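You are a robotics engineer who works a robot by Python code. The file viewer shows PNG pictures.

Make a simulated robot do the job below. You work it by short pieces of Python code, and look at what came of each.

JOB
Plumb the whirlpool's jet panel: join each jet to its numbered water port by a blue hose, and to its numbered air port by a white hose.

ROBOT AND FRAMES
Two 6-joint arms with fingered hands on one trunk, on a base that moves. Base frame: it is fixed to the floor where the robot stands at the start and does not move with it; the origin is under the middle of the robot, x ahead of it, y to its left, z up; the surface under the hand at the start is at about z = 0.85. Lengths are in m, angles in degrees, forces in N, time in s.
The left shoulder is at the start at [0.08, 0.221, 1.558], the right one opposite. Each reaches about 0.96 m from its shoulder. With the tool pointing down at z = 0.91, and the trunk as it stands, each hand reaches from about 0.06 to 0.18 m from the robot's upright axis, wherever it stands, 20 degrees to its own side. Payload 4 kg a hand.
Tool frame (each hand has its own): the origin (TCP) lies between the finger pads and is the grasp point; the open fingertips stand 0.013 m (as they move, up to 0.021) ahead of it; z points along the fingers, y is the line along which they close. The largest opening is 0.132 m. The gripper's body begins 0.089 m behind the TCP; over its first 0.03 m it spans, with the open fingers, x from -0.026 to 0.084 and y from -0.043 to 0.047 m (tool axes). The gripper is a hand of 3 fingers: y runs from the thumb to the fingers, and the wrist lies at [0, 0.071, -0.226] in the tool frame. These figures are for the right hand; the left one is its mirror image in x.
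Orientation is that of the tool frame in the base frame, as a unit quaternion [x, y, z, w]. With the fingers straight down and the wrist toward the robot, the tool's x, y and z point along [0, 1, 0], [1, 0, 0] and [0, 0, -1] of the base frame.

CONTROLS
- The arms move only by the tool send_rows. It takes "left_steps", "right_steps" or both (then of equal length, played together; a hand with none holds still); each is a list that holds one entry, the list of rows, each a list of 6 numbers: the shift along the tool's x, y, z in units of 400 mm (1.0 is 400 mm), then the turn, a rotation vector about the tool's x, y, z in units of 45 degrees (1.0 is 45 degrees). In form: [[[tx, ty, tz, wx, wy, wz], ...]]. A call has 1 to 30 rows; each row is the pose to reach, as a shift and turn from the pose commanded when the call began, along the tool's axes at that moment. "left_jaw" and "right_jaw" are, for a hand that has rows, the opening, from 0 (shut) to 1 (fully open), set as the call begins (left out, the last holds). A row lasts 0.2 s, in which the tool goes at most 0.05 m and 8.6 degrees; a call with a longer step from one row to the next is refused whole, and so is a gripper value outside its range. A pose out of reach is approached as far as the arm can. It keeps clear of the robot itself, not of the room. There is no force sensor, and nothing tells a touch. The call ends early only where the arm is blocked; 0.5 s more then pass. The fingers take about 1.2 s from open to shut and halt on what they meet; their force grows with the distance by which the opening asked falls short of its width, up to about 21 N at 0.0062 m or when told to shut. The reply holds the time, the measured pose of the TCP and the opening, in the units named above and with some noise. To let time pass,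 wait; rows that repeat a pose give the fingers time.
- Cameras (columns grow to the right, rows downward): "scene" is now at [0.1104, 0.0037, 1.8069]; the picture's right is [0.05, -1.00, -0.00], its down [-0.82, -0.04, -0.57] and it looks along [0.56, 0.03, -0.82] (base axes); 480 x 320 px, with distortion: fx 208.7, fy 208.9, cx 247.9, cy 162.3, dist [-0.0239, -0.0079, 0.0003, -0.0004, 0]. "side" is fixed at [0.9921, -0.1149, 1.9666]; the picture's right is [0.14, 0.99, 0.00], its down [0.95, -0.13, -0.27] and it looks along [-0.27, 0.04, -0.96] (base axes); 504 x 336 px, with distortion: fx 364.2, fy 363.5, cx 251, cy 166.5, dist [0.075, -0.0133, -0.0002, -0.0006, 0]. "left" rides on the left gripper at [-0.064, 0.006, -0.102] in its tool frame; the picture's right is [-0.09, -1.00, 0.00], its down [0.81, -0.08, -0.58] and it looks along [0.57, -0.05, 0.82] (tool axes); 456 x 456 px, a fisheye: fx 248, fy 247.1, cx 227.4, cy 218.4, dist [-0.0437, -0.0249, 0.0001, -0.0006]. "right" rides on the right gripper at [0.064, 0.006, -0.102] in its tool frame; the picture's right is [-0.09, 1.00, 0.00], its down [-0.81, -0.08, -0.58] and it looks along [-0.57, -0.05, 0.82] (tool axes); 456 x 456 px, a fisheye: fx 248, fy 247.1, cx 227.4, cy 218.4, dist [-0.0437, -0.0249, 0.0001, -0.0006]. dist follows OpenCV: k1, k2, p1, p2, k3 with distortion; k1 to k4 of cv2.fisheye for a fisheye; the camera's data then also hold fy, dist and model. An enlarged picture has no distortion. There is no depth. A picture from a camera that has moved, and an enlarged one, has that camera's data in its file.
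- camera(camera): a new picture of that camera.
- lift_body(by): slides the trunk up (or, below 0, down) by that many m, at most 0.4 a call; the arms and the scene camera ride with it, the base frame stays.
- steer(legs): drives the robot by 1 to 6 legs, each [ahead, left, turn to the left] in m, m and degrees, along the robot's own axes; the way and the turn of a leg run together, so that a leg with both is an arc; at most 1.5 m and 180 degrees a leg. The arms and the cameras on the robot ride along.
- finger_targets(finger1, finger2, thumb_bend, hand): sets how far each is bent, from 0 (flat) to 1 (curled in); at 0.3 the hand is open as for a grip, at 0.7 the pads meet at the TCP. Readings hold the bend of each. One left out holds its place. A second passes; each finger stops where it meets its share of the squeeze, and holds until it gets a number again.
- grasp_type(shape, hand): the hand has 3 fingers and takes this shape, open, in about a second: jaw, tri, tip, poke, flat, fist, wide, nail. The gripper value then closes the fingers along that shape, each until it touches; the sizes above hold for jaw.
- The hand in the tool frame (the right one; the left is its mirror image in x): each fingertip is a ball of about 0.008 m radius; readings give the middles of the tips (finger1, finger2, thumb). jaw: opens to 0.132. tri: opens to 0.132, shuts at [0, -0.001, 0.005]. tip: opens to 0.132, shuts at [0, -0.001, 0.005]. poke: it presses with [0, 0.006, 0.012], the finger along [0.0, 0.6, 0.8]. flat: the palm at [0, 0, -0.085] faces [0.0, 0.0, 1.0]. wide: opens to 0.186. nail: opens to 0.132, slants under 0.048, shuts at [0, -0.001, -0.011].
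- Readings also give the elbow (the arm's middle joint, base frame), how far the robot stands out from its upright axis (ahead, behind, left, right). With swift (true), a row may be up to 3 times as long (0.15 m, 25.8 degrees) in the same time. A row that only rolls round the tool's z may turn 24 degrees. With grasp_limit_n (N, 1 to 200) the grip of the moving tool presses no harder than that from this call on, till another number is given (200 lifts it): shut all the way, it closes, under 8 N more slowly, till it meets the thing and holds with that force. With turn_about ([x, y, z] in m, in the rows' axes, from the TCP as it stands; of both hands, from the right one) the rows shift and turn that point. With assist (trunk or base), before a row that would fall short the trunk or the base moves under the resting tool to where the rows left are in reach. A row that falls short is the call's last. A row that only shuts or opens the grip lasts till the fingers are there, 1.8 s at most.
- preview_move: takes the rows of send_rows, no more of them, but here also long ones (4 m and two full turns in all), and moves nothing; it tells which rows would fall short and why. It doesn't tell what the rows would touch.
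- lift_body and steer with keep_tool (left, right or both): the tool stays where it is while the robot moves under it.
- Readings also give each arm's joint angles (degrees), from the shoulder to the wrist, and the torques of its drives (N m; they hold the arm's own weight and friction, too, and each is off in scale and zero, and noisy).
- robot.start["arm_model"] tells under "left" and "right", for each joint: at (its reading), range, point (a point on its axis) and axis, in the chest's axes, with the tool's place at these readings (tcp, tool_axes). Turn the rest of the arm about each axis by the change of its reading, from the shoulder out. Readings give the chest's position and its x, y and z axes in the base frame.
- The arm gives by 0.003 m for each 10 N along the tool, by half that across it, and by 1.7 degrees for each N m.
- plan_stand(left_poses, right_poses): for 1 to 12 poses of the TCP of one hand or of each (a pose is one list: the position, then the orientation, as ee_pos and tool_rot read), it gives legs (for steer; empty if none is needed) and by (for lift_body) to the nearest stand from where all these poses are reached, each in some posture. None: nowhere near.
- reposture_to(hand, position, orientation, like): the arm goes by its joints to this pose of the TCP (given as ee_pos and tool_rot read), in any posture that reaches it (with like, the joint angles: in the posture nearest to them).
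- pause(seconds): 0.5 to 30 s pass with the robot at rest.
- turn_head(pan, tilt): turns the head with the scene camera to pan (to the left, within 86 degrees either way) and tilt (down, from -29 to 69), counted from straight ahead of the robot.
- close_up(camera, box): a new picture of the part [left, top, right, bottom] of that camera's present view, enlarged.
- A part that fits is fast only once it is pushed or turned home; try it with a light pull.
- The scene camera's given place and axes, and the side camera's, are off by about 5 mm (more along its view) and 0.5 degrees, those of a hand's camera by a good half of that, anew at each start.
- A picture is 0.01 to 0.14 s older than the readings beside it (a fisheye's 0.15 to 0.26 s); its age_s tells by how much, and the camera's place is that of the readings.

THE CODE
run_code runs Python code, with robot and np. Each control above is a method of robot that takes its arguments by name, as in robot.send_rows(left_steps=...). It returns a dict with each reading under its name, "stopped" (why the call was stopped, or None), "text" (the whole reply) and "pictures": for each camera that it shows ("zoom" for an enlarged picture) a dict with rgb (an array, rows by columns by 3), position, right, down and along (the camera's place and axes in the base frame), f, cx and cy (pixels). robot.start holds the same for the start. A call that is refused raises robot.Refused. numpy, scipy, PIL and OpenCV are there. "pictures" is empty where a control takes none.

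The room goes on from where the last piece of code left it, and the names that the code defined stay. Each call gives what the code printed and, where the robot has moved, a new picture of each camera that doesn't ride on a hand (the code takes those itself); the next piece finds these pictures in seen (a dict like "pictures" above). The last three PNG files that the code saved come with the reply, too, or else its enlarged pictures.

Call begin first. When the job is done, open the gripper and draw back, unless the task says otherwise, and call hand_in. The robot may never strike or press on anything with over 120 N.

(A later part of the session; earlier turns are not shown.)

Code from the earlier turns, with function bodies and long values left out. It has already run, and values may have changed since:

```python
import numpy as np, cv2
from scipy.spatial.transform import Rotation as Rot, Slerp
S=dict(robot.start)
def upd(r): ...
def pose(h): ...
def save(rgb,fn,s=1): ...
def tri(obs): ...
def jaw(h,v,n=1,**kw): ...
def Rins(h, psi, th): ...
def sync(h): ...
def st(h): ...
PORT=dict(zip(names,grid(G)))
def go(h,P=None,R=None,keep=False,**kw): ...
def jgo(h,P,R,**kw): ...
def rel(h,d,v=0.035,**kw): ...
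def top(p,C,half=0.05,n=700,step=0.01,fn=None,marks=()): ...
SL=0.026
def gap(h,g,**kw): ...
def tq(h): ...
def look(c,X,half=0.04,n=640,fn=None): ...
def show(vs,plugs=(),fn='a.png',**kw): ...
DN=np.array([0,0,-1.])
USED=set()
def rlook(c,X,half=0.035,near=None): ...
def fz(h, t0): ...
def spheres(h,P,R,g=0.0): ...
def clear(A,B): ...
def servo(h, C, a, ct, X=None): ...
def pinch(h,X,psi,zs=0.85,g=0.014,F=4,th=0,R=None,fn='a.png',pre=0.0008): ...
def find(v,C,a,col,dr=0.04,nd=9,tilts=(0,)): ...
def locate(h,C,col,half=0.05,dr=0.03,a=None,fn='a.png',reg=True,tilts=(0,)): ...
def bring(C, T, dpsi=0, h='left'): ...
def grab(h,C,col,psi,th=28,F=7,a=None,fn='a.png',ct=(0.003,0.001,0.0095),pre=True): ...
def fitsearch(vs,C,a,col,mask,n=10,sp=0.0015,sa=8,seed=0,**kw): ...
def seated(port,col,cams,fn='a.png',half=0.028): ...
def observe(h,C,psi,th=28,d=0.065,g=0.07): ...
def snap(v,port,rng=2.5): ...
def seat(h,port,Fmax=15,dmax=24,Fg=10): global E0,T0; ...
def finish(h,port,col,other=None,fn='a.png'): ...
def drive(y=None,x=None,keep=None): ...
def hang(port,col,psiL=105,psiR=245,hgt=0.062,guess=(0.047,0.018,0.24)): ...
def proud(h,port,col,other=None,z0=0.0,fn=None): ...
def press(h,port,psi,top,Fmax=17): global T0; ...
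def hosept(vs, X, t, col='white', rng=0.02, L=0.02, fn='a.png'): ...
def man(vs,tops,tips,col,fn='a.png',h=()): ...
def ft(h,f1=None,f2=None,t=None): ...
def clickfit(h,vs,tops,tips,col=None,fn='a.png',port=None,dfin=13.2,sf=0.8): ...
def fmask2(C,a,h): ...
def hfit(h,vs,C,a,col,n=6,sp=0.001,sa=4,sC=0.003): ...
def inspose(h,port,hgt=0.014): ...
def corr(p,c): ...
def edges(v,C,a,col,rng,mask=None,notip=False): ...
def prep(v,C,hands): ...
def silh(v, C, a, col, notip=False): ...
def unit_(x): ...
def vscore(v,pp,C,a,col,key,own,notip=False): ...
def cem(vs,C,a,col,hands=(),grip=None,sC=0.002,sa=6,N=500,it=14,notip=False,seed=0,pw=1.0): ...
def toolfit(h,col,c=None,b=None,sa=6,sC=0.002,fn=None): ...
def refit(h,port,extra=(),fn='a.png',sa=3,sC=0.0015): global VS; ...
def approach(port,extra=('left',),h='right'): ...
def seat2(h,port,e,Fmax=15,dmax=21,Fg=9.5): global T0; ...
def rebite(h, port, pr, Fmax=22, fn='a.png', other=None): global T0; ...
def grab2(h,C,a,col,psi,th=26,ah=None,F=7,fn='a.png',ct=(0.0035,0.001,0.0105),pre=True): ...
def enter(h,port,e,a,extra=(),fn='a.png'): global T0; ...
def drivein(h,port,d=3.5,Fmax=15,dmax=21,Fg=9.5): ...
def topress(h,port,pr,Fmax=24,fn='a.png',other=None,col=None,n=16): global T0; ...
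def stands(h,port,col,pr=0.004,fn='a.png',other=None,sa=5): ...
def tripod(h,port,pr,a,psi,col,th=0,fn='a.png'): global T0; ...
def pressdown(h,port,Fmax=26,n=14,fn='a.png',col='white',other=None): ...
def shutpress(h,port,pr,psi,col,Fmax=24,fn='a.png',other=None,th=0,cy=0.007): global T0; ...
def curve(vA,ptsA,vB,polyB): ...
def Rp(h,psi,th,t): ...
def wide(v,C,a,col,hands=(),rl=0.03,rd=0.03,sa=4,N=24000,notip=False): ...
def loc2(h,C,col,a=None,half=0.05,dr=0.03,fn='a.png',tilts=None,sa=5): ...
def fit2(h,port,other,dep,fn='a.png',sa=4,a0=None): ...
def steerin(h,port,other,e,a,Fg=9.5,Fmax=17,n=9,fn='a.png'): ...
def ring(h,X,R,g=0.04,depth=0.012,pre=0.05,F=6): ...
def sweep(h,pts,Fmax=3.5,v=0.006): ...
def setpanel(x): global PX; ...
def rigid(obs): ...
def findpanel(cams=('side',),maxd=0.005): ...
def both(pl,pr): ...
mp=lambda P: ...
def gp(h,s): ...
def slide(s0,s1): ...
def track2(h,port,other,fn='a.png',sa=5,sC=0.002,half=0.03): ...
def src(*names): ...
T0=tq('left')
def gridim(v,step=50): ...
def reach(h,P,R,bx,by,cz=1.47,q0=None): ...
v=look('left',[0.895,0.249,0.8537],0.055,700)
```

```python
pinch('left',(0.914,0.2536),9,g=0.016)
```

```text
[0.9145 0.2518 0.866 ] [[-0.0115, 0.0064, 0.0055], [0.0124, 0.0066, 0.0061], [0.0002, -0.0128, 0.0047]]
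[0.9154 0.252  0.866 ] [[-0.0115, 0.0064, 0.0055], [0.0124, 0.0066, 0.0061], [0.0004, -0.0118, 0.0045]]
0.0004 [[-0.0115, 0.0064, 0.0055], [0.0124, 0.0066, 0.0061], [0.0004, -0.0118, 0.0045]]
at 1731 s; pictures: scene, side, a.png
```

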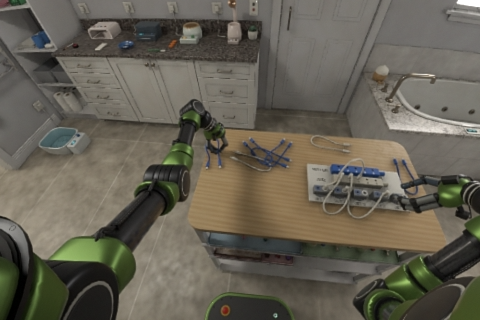

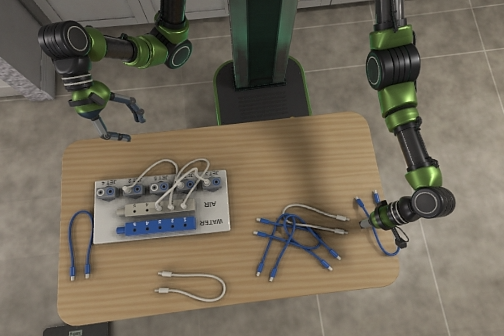

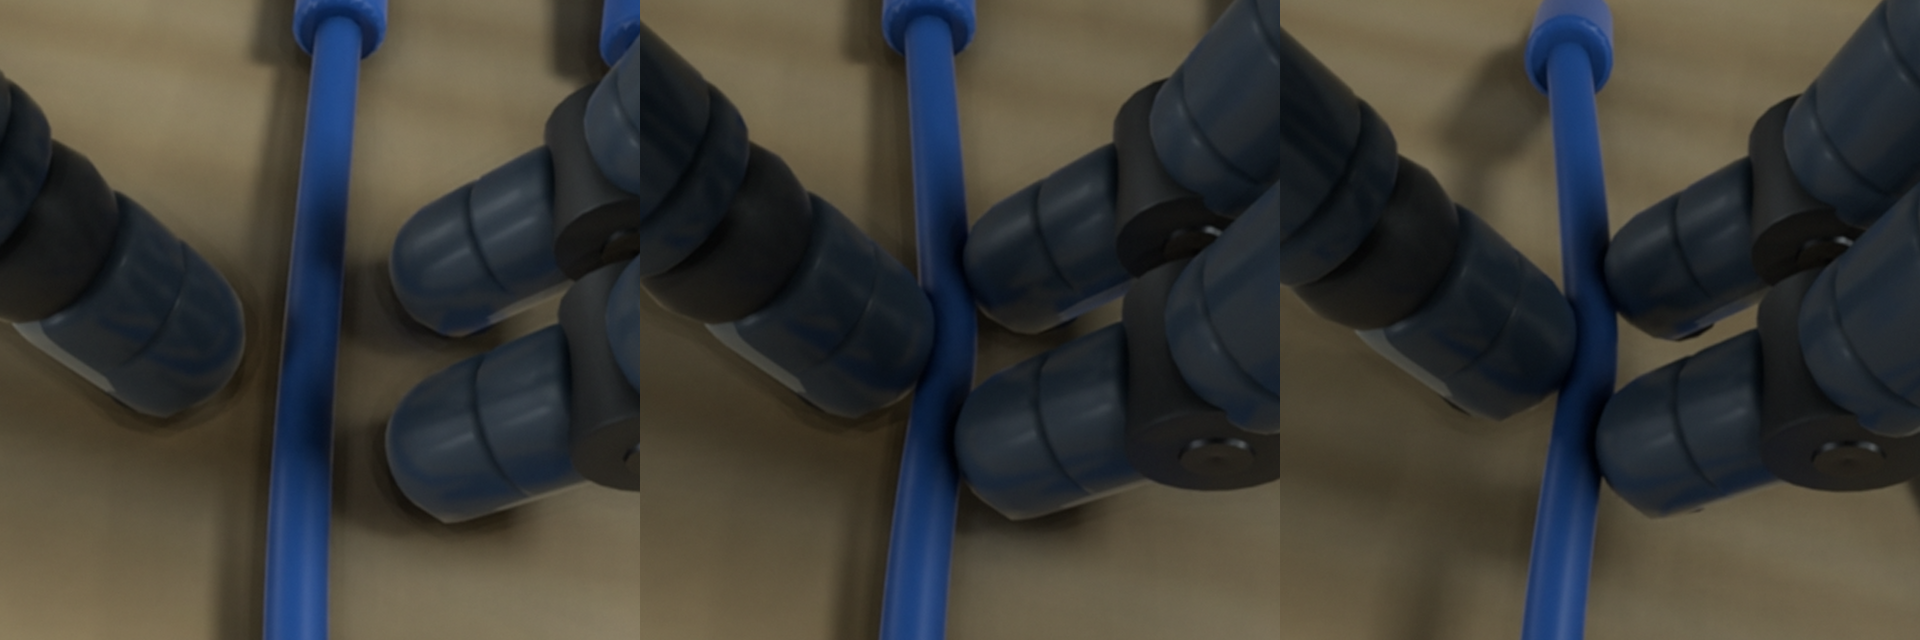

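```python
go('left',[0.87,0.21,0.95],None,v=0.012); print(S['left_fingertips'])
r=upd(robot.lift_body(by=0.24)); print(r['stopped'],S['chest position']); sync('left'); sync('right'); upd(robot.pause(seconds=1)); st('left'); print(S['left_fingertips'])
P=pose('left')[0]
show([look('scene',P-[0,0,0.15],0.2),look('right',P-[0,0,0.15],0.2),look('left',P,0.07)],fn='a.png')
```

```text
[[-0.0115, 0.0064, 0.0055], [0.0124, 0.0066, 0.0061], [0.0004, -0.0118, 0.0045]]
None [0.1768, 0.0524, 1.5858]
left P [0.8708 0.2116 1.1745] err [0.  0.2 0.1] rot [-0.1 -0.1  0.1] q [1.1, 39.4, 0.0, 70.8, 40.2, -99.9, 109.0] gap 0.0004
[[-0.0115, 0.0064, 0.0055], [0.0124, 0.0066, 0.0061], [0.0004, -0.0118, 0.0045]]
at 1738 s; pictures: scene, side, a.png
```

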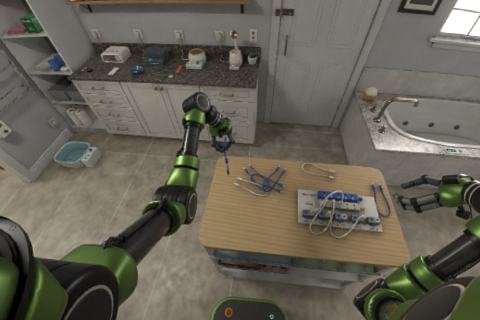

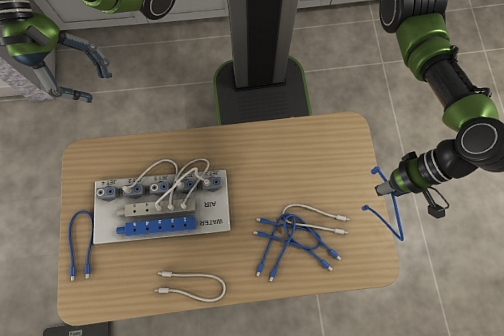

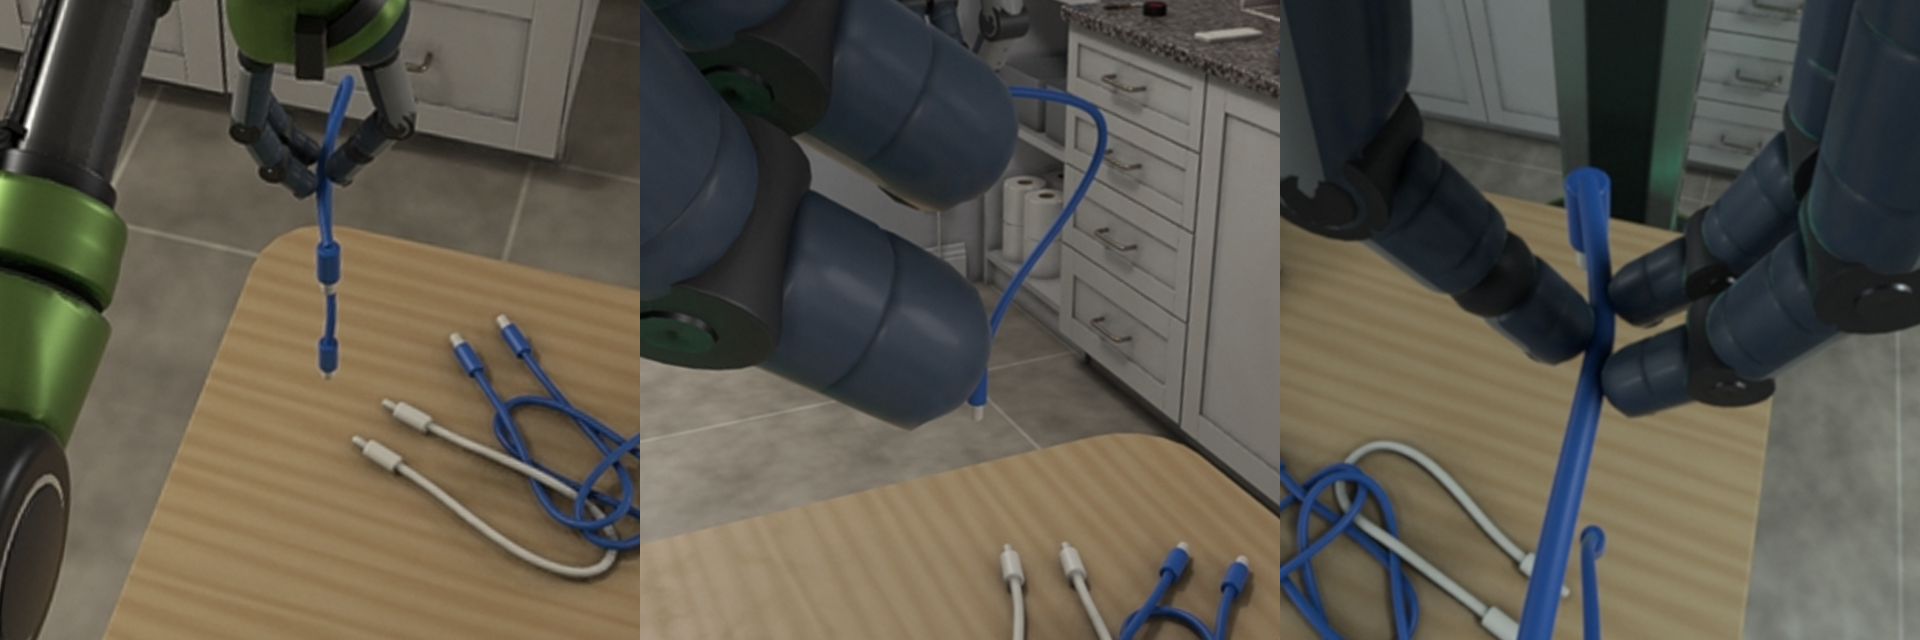

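```python
ps=jgo('left',[0.83,0.14,1.22],Rins('left',110,35),q0=[-10,20,0,110,-10,-90,-150],dry=True)
jgo('left',[0.83,0.14,1.22],Rins('left',110,35),q0=[-10,20,0,110,-10,-90,-150]); upd(robot.pause(seconds=2)); st('left'); print(S['left_fingertips'])
P=pose('left')[0]
vs=[look('scene',P-[0,0,0.12],0.18),look('side',P-[0,0,0.12],0.18)]; save(np.hstack([gridim(v) for v in vs]),'a.png')
```

```text
jgo [  -4.   20.    0.  104.    8.  -73. -141.] n 45 low 1.153 box [0.83   0.0942 1.1743] [0.9763 0.2173 1.2891]
left P [0.8303 0.1401 1.2205] err [0.3 0.1 0.5] rot [0.  0.2 0.3] q [-4.2, 19.4, 0.0, 105.2, 7.8, -74.1, -140.8] gap 0.0004
[[-0.0115, 0.0064, 0.0055], [0.0124, 0.0066, 0.0061], [0.0004, -0.0118, 0.0045]]
at 1751 s; pictures: scene, side, a.png
```

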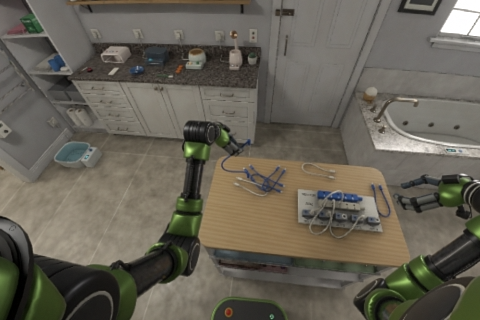

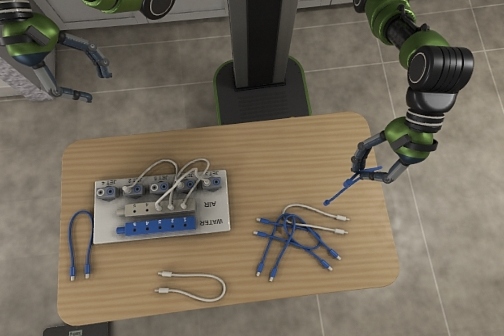

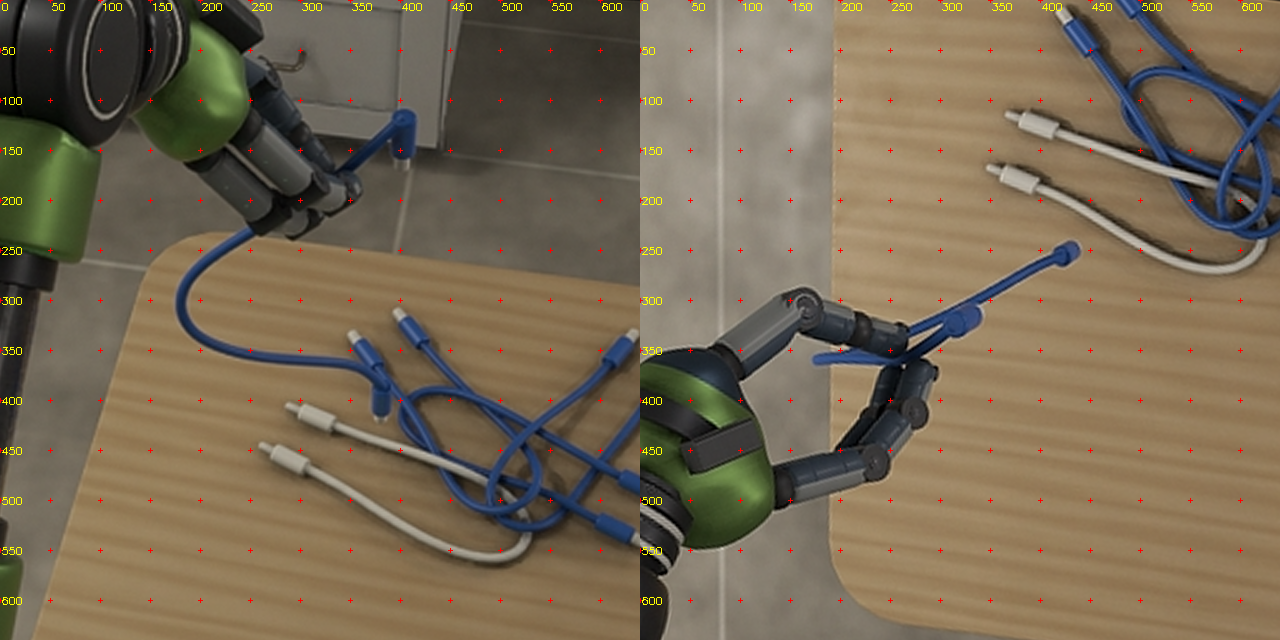

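```python
CA,r1=tri([(vs[0],(381,402)),(vs[1],(427,253))]); CB,r2=tri([(vs[0],(404,138)),(vs[1],(322,320))]); P,R=pose('left'); print(CA,r1,CA-P,CB,r2,CB-P)
OFFA=CA-P
go('left',[0.85,0.0,1.30],None,v=0.012); st('left')
drive(-0.29,0.15); st('left'); st('right'); print(S['left_fingertips'],S['chest position'])
v=look('side',[0.75,-0.36,0.9],0.3,1000,'b.png')
```

```text
[0.8547 0.1045 0.9892] [0.0005 0.0005] [ 0.0244 -0.0356 -0.2313] [0.8545 0.1004 1.2295] [0.0002 0.0002] [ 0.0242 -0.0397  0.009 ]
left P [0.8465 0.0004 1.2993] err [-3.5  0.4 -0.7] rot [-0.1 -0.2 -0.1] q [-19.6, 31.7, 0.0, 100.0, -4.1, -80.3, -128.5] gap 0.0004
drive None [0.1495, -0.2916, 0.4]
left P [ 0.8293 -0.3358  1.2982] err [0. 0. 0.] rot [0. 0. 0.] q [-19.6, 31.7, 0.0, 99.9, -4.1, -80.2, -128.5] gap 0.0004
right P [ 0.6001 -0.7068  1.3184] err [0. 0. 0.] rot [0. 0. 0.] q [51.7, 14.0, 0.0, 131.9, 42.3, -102.5, -155.4] gap 0.0388
[[-0.0115, 0.0064, 0.0055], [0.0123, 0.0071, 0.007], [0.0004, -0.0118, 0.0045]] [0.1586, -0.2935, 1.586]
at 1775 s; pictures: scene, side, b.png
```

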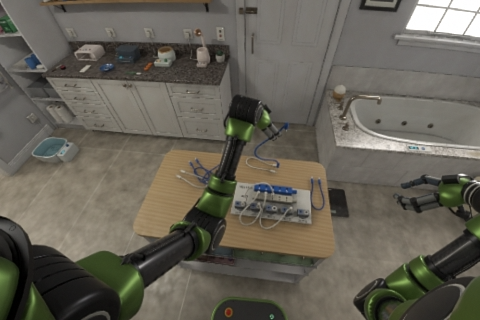

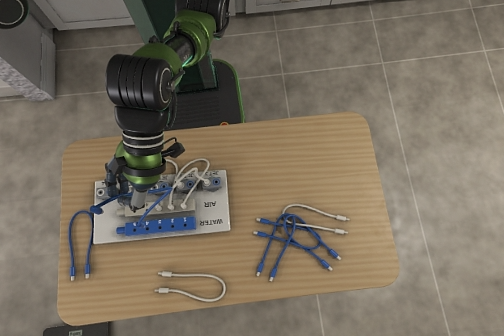

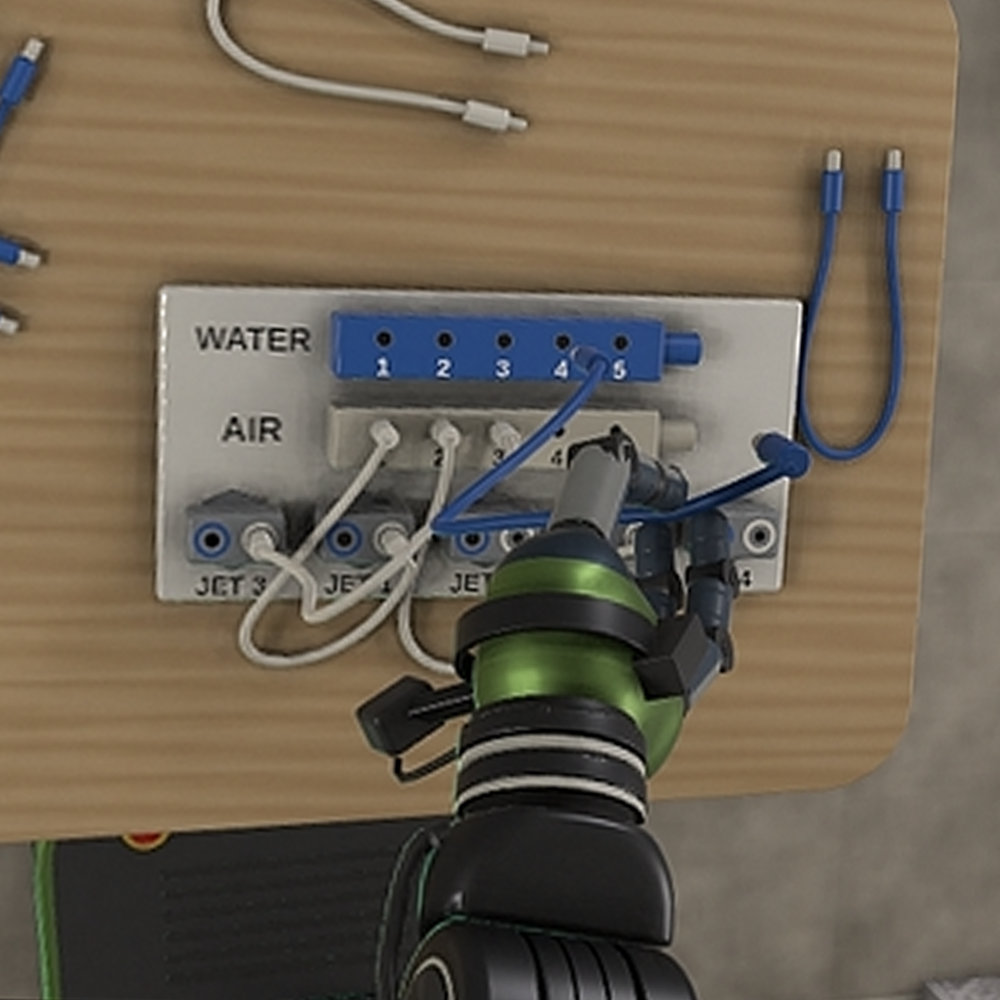

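```python
P,R=pose('left'); T=PORT['W4']+[0.0,-0.005,0.062]
bring(P+OFFA,T+[0,0,0.116],dpsi=-27); OFFA=Rot.from_euler('z',-27,degrees=True).apply(OFFA)
r=upd(robot.lift_body(by=-0.116)); sync('left'); sync('right'); st('left'); print(S['left_fingertips'],S['chest position'])
R=Rins('right',250,28); Pr=T-R@(np.array([0,0,0.009])+0.09*np.array([-0.62,-0.04,0.78]))
gap('right',0.07); jgo('right',Pr+[-0.02,-0.04,0.06],R); observe('right',T,250,d=0.08); upd(robot.pause(seconds=1))
C,a=loc2('right',pose('left')[0]+OFFA,'blue')
```

```text
left P [ 0.8386 -0.3607  1.1907] err [0. 0. 0.] rot [0. 0. 0.] q [-16.0, 39.8, 0.0, 86.1, 20.1, -77.9, -153.0] gap 0.0004
[[-0.0115, 0.0064, 0.0055], [0.0123, 0.0071, 0.007], [0.0004, -0.0118, 0.0045]] [0.1574, -0.2931, 1.4715]
found 33.1 32.5 [ 0.8457 -0.4047  0.9623] [-0.008 -0.016 -1.   ] [(109, 0.0)]
at 1788 s; pictures: scene, side, a.png
```

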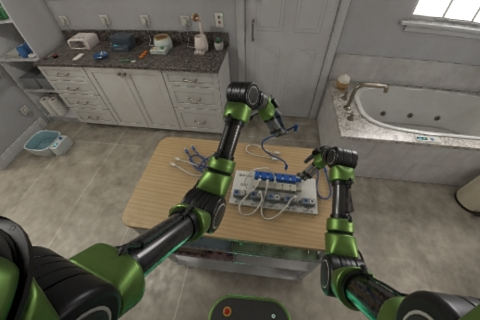

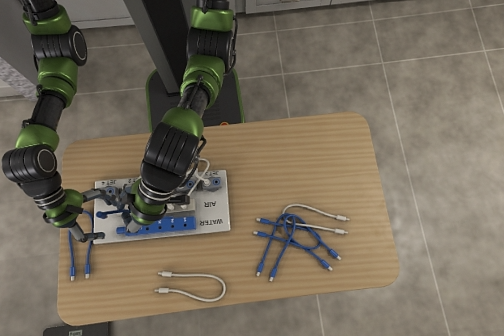

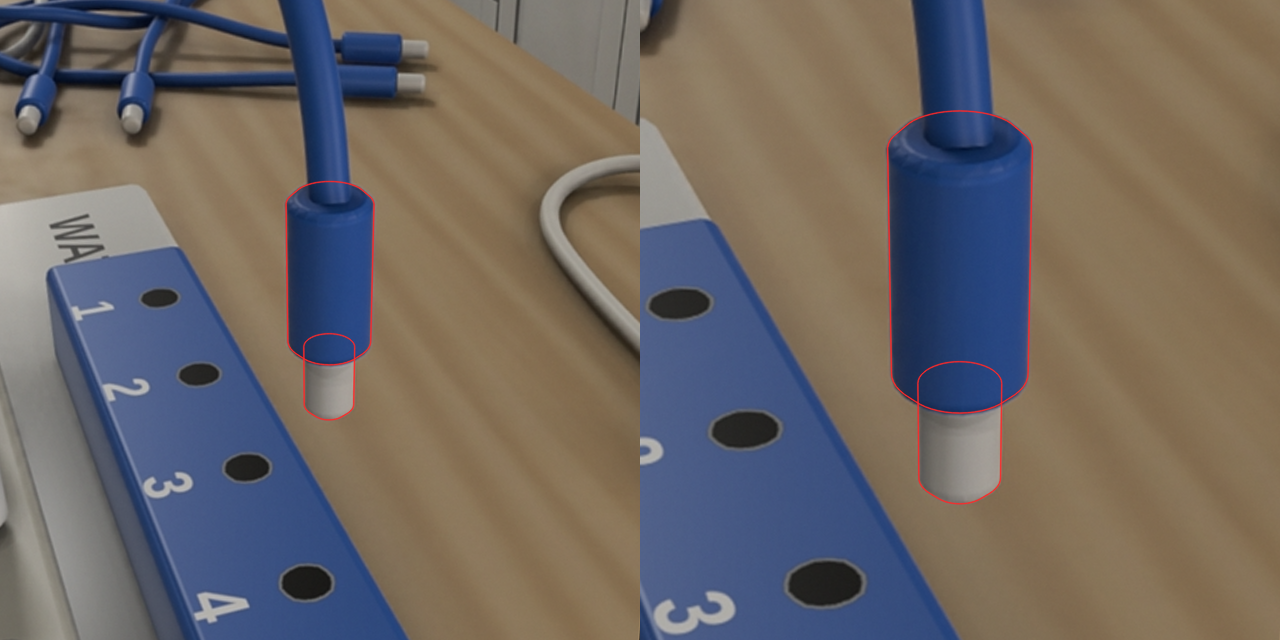

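```python
grab2('right',C,a,'blue',250,th=26,F=7); st('right'); print(S['left_fingertips'])
```

```text
clear 0.068
found 32.6 32.3 [ 0.8453 -0.4042  0.9636] [-0.009 -0.016 -1.   ] [(111, 0.01)]
grip err [-0.8 -1.6  3. ] [ 0.45 -0.    0.89] 33.0 [(102, 0.01)]
grip err [ 0.6 -0.5  1.8] [ 0.45 -0.    0.89] 32.6 [(102, 0.01)]
[[11.9, 11.5, 4.6], [-11.8, 3.2, 3.8], [1.1, -9.9, 2.5]]
  hold [ 3.1  2.9 10.8] [ 0.23 -0.14  0.96] 14.8 [(54, 0.02)] [12.8 12.9 13.9]
right P [ 0.8466 -0.406   0.9738] err [0. 0. 0.] rot [0. 0. 0.] q [-3.6, 20.7, 0.0, 83.0, 3.1, -57.2, -146.9] gap 0.0041
[[-0.0115, 0.0064, 0.0055], [0.0123, 0.0071, 0.007], [0.0004, -0.0118, 0.0045]]
at 1797 s; pictures: scene, side, a.png
```

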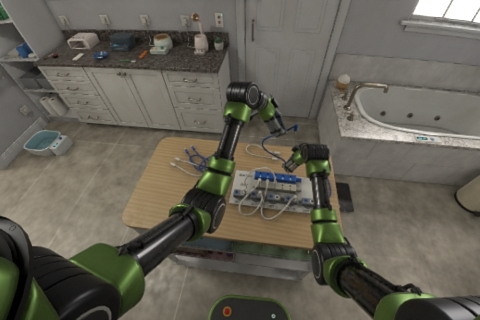

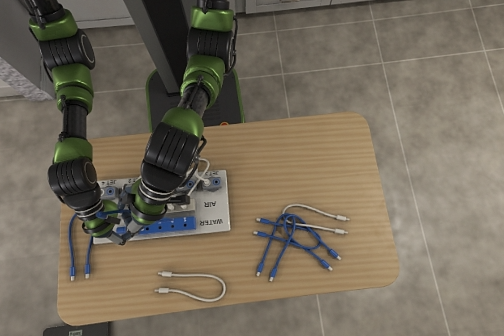

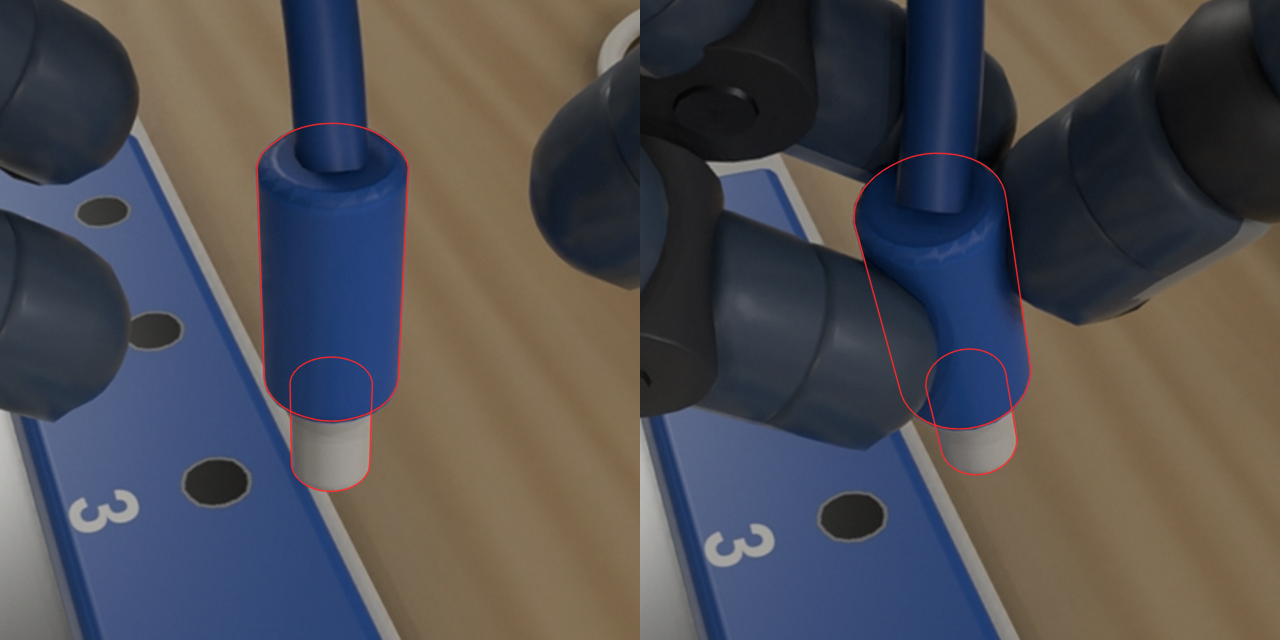

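```python
rel('left',[0,0,-0.035],v=0.01)
e,a=approach('W4',extra=('left',),h='right'); rel('left',[0,0,-0.012],v=0.006); print(S['left_fingertips'])
```

```text
clear 0.013
  hold [ 2.4  3.6 10.7] [ 0.2  -0.14  0.97] 13.2 [(54, 0.03)] [12.8 12.8 14.5]
tip-port [-0.7 -0.  12.2] a [ 0.014  0.029 -0.999] [([-0.1, -0.1], 0.72)] 7
  hold [ 2.3  3.8 11.3] [ 0.2  -0.15  0.97] 13.1 [(54, 0.02)] [12.8 12.6 14.9]
tip-port [ 1.1 -0.7  5.1] a [ 0.01  -0.001 -1.   ] [([-0.2, 0.1], 0.49), ([-0.1, -0.2], 0.19)] 7
  hold [ 2.6  3.  11.1] [ 0.21 -0.15  0.97] 14.3 [(53, 0.02)] [13.  12.7 14. ]
tip-port [ 1.4 -0.7  3.7] a [ 0.009 -0.009 -1.   ] [([-0.3, 0.1], 0.47), ([-0.3, -0.4], 0.18)] 7
  hold [1.8 2.8 9.6] [ 0.19 -0.15  0.97] 12.4 [(53, 0.03)] [13.6 12.3 13.7]
tip-port [0.2 1.3 3.6] a [ 0.015  0.003 -1.   ] [([0.0, 0.2], 0.5), ([-0.3, 1.0], 0.06)] 7
[[-0.0115, 0.0064, 0.0055], [0.0123, 0.0071, 0.007], [0.0004, -0.0118, 0.0045]]
at 1809 s; pictures: scene, side, a.png
```

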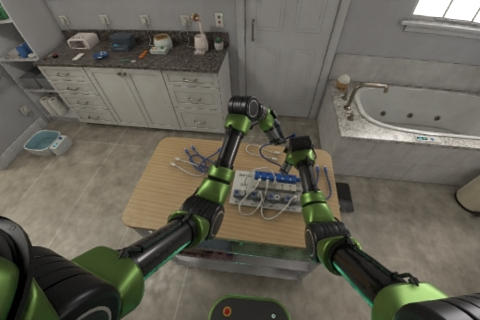

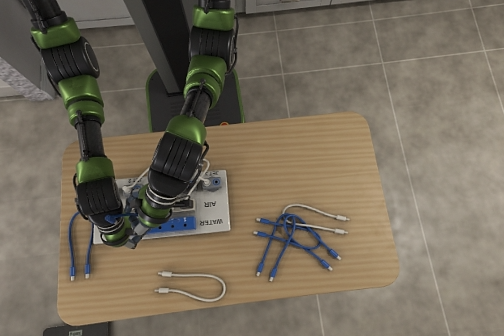

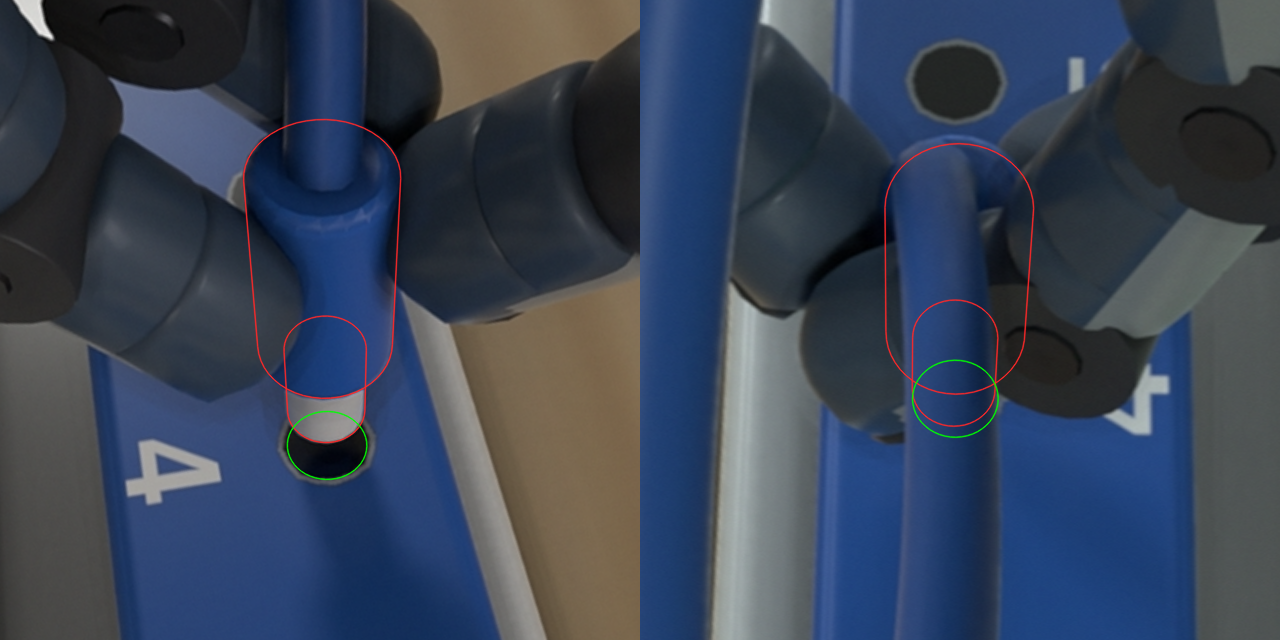

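```python
def hclear(): return round(clear(spheres('left',*pose('left'),S['left_finger_gap']),spheres('right',*pose('right'),S['right_finger_gap'])),4)
print(hclear()); rel('left',[0,0.008,0.004],v=0.004); print(hclear())
enter('right','W4',e*[1,0.6,1],a)
```

```text
0.0042
0.011
  hold [3.  3.3 9.8] [ 0.21 -0.15  0.97] 11.3 [(54, 0.01)] [12.5 13.3 14.1]
tip-port [-0.3  0.6  1.7] a [ 0.007 -0.013 -1.   ] [([0.1, 0.3], 0.45)] 7
F [-0.   0.3  0. ]
at 1812 s; pictures: scene, side, a.png
```

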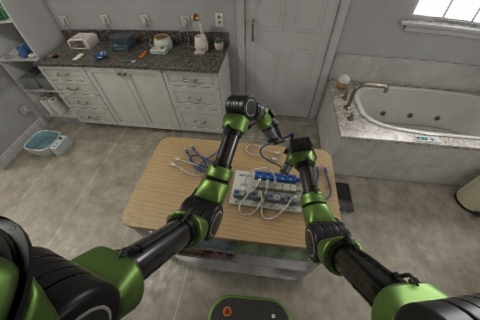

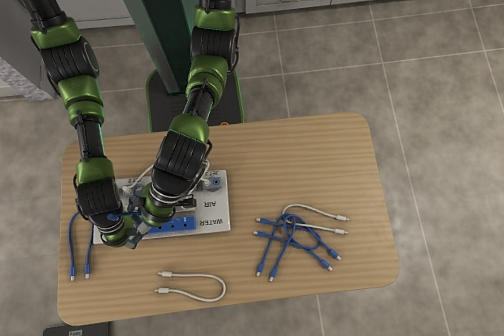

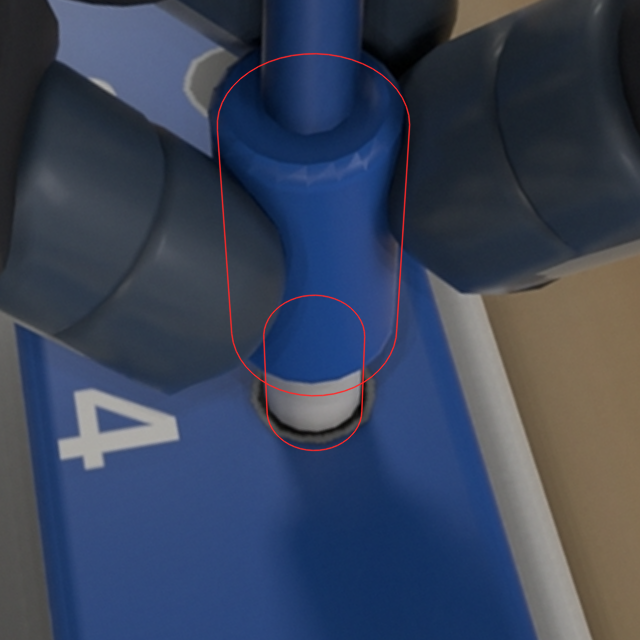

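```python
drivein('right','W4',d=1.5,Fmax=15,dmax=20,Fg=9); print(hclear(),S['left_fingertips'])
seated('W4','blue',('right',))
```

```text
push [(4, 1.2), (6, 3.4), (8, 4.0), (10, 4.7), (12, 7.5), (14, 8.5), (15, 9.7), (16, 10.9), (18, 10.9), (20, 11.1), (21, 10.8)] [-1.1 -1.8 10.8] [[11.6, 12.3, 4.8], [-12.3, 1.8, 3.5], [-0.2, -6.2, 1.7]]
0.0131 [[-0.0115, 0.0064, 0.0055], [0.0123, 0.0071, 0.007], [0.0004, -0.0118, 0.0045]]
at 1819 s; pictures: scene, side, a.png
```

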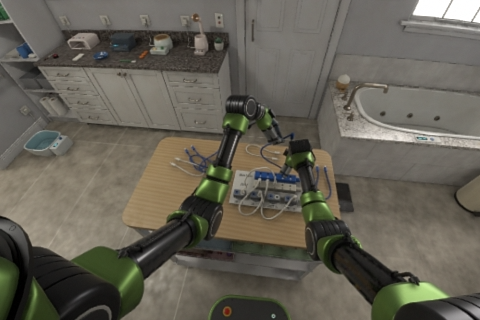

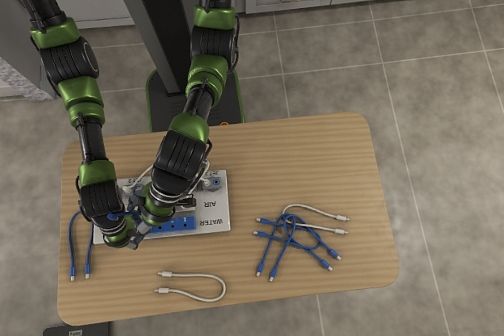

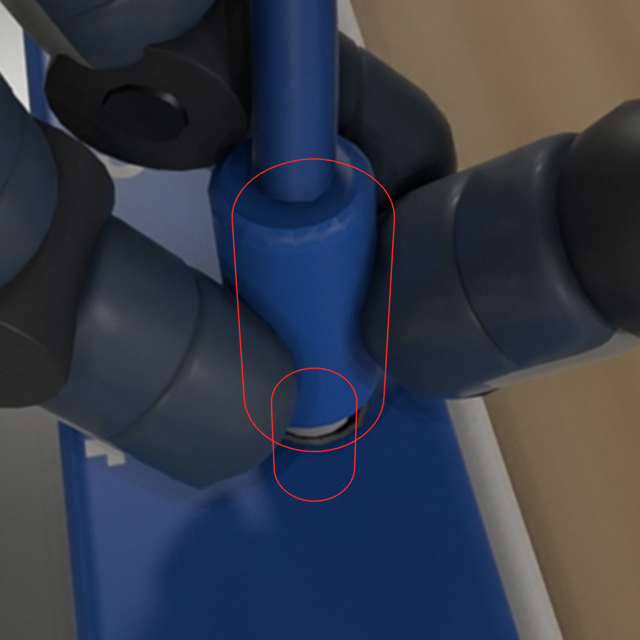

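```python
rel('right',[0,0,0.005],v=0.002); print(fz('right',T0)); gap('right',0.03,grasp_limit_n=10); USED.add('W4'); upd(robot.pause(seconds=0.6))
rel('right',[0,0,0.005],v=0.003)
pr,a=stands('right','W4','blue',0.003)
```

```text
[ 1.3 -0.7  1.6]
W4 proud 4.1 [-1.1 -0.4  4. ] [ 0.04  0.03 -1.  ] 15.4 [(64, 0.01)]
at 1823 s; pictures: scene, side, a.png
```

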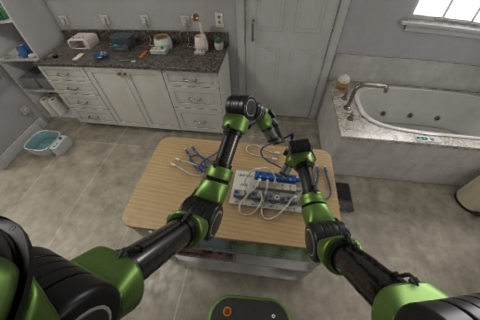

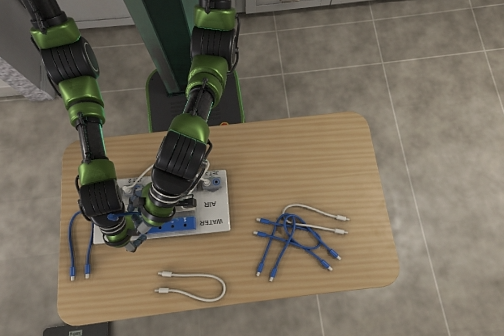

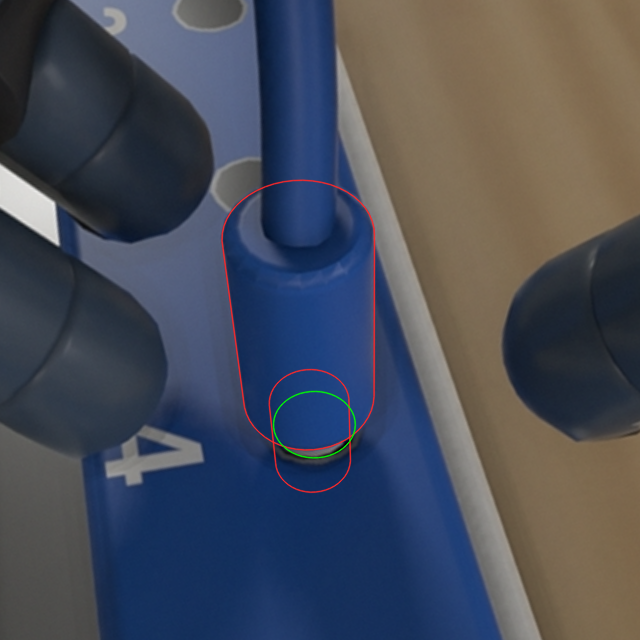

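```python
def shut2(h,port,pr,psi,col,th=10,cy=0.005,fn='a.png',up=0.012):
    global T0
    s=1 if h=='right' else -1; o='left' if h=='right' else 'right'
    R=Rins(h,psi,th); ct=np.array([s*0.001,cy,0.004]); X=PORT[port]+[0,0,SL+pr+up]
    cl=min(clear(spheres(h,X-R@ct-[0,0,z],R,0.03),spheres(o,*pose(o),S[o+'_finger_gap'])) for z in (0,0.015)); print('clear',round(cl,3)); assert cl>0.005
    gap(h,0.028,grasp_limit_n=10); go(h,X-R@ct,R,v=0.006,w=4)
    for i in range(3):
        d,m=servo(h,X,DN,ct); print('servo',(d*1000).round(1),m)
        if np.linalg.norm(d[:2])<0.0008 or i==2: break
        rel(h,d*0.7,v=0.004)
    v0=rlook(h,PORT[port]+[0,0,0.022],0.03)
    jaw(h,0,n=5,grasp_limit_n=21); print((np.array(S[h+'_fingertips'])*1000).round(1).tolist()); T0=tq(h)
    show([v0,rlook(h,PORT[port]+[0,0,0.022],0.03)],[(PORT[port]+[0,0,SL/2+pr],DN,col)],fn)
go('left',[0.875,-0.325,1.15],None,v=0.008)
shut2('right','W4',pr,250,'blue'); print(S['left_fingertips'])
```

```text
clear 0.052
servo [ 1.1  1.1 -0.7] 8
servo [ 0.6  0.8 -0.5] 8
servo [ 1.3 -0.8  0.6] 8
[[12.3, -1.0, 2.6], [-12.4, 8.2, 6.0], [-0.2, -6.6, 3.4]]
[[-0.0115, 0.0064, 0.0055], [0.0123, 0.0071, 0.007], [0.0004, -0.0118, 0.0045]]
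at 1831 s; pictures: scene, side, a.png
```

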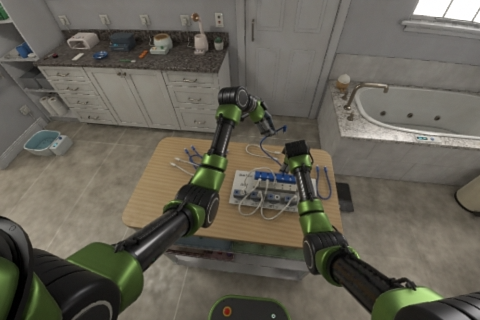

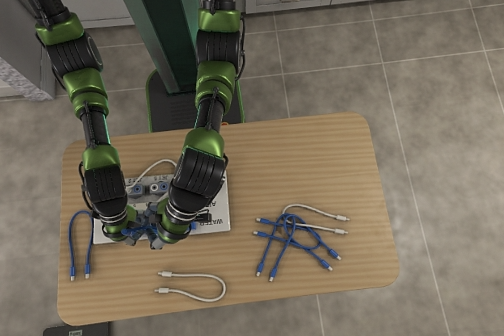

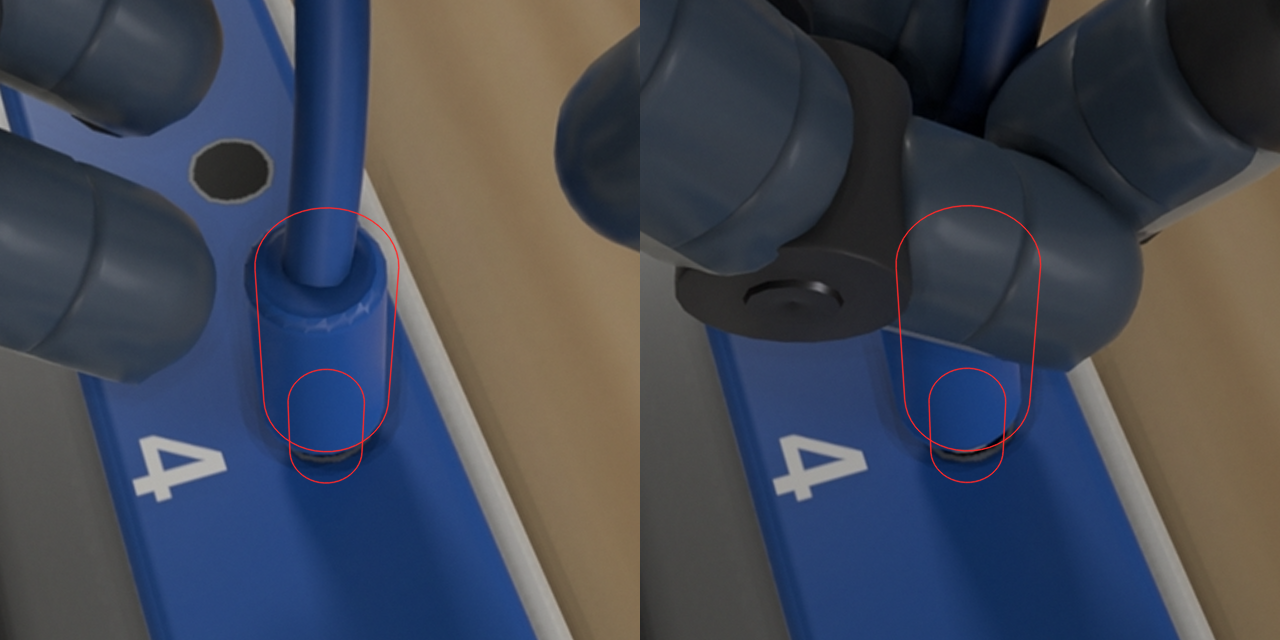

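```python
pressdown('right','W4',18,10,'a.png','blue')
```

```text
press [[0.6, -0.6, 0.6], [-0.7, -0.3, 3.4], [-0.1, -0.1, 4.1], [0.1, 0.2, 4.7], [0.3, 0.4, 6.2], [0.2, 0.4, 6.2], [0.8, 0.4, 7.0], [1.2, 0.3, 9.4], [1.7, 0.4, 9.5], [2.7, -0.2, 10.7]] [[12.0, -0.8, 1.5], [-11.6, 6.6, 4.8], [0.3, -4.9, 2.2]]
at 1837 s; pictures: scene, side, a.png
```

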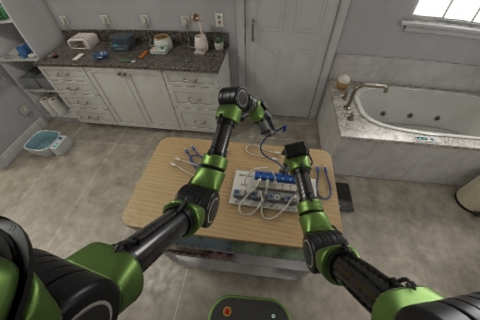

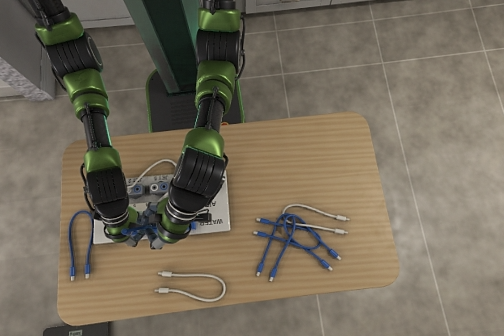

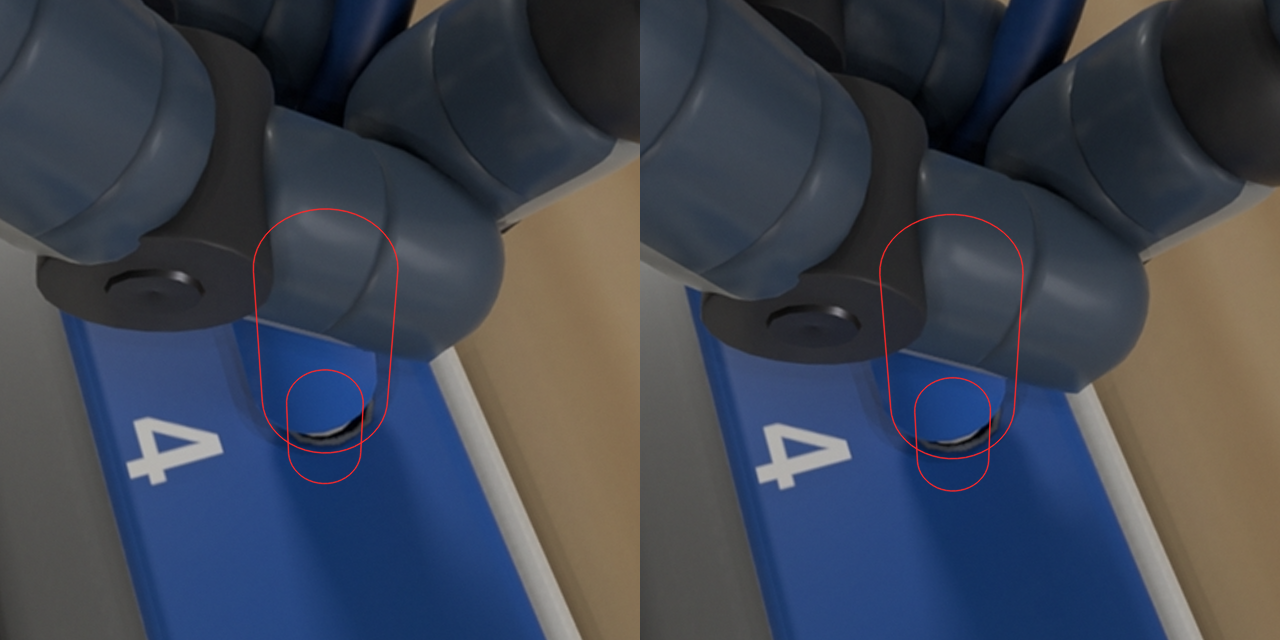

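```python
rel('right',[0,0,0.006],v=0.002); print(fz('right',T0)); gap('right',0.028,grasp_limit_n=200); upd(robot.pause(seconds=0.6)); print((np.array(S['right_fingertips'])*1000).round(1).tolist())
pr,a=stands('right','W4','blue',0.004,fn='b.png')
def bite(h,port,pr,psi,col,th=14,F=8,ct=(0.002,0.003,0.005),hz=0.019,fn='a.png'):
    # side grip on a plug that stands in its port; the finger pads go hz above the sleeve's lower end
    global T0
    s=1 if h=='right' else -1; o='left' if h=='right' else 'right'
    R=Rins(h,psi,th); ct=np.array(ct)*[s,1,1]; X=PORT[port]+[0,0,pr+hz]
    cl=min(clear(spheres(h,X-R@ct-[0,0,z],R,0.03),spheres(o,*pose(o),S[o+'_finger_gap'])) for z in (0,0.012)); assert cl>0.005,cl
    gap(h,0.028,grasp_limit_n=10); go(h,X-R@ct,R,v=0.006,w=4)
    for i in range(3):
        d,m=servo(h,X,DN,ct); print('servo',(d*1000).round(1),m)
        if np.linalg.norm(d[:2])<0.0008 or i==2: break
        rel(h,d*0.6,v=0.004)
    T0=tq(h); v0=rlook(h,PORT[port]+[0,0,0.016],0.03)
    jaw(h,0,n=7,grasp_limit_n=F); print((np.array(S[h+'_fingertips'])*1000).round(1).tolist(),fz(h,T0))
    show([v0,rlook(h,PORT[port]+[0,0,0.016],0.03)],[(PORT[port]+[0,0,SL/2+pr],DN,col)],fn)
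bite('right','W4',pr,250,'blue')
```

```text
[2.1 0.3 4.7]
[[11.7, 22.1, 5.7], [-12.6, 22.2, 5.9], [-0.3, -23.8, 3.6]]
W4 proud 5.0 [-0.2  1.7  4.3] [ 0.01 -0.07 -1.  ] 14.3 [(63, 0.04)]
servo [1.1 0.2 1.8] 8
servo [-0.7 -0.6 -1.2] 8
servo [-2.3 -2.1 -1.5] 8
[[12.1, 10.6, 6.2], [-12.3, 6.5, 5.2], [0.2, -10.2, 4.3]] [-0.9  0.3 -0.3]
at 1846 s; pictures: scene, side, b.png, a.png
```

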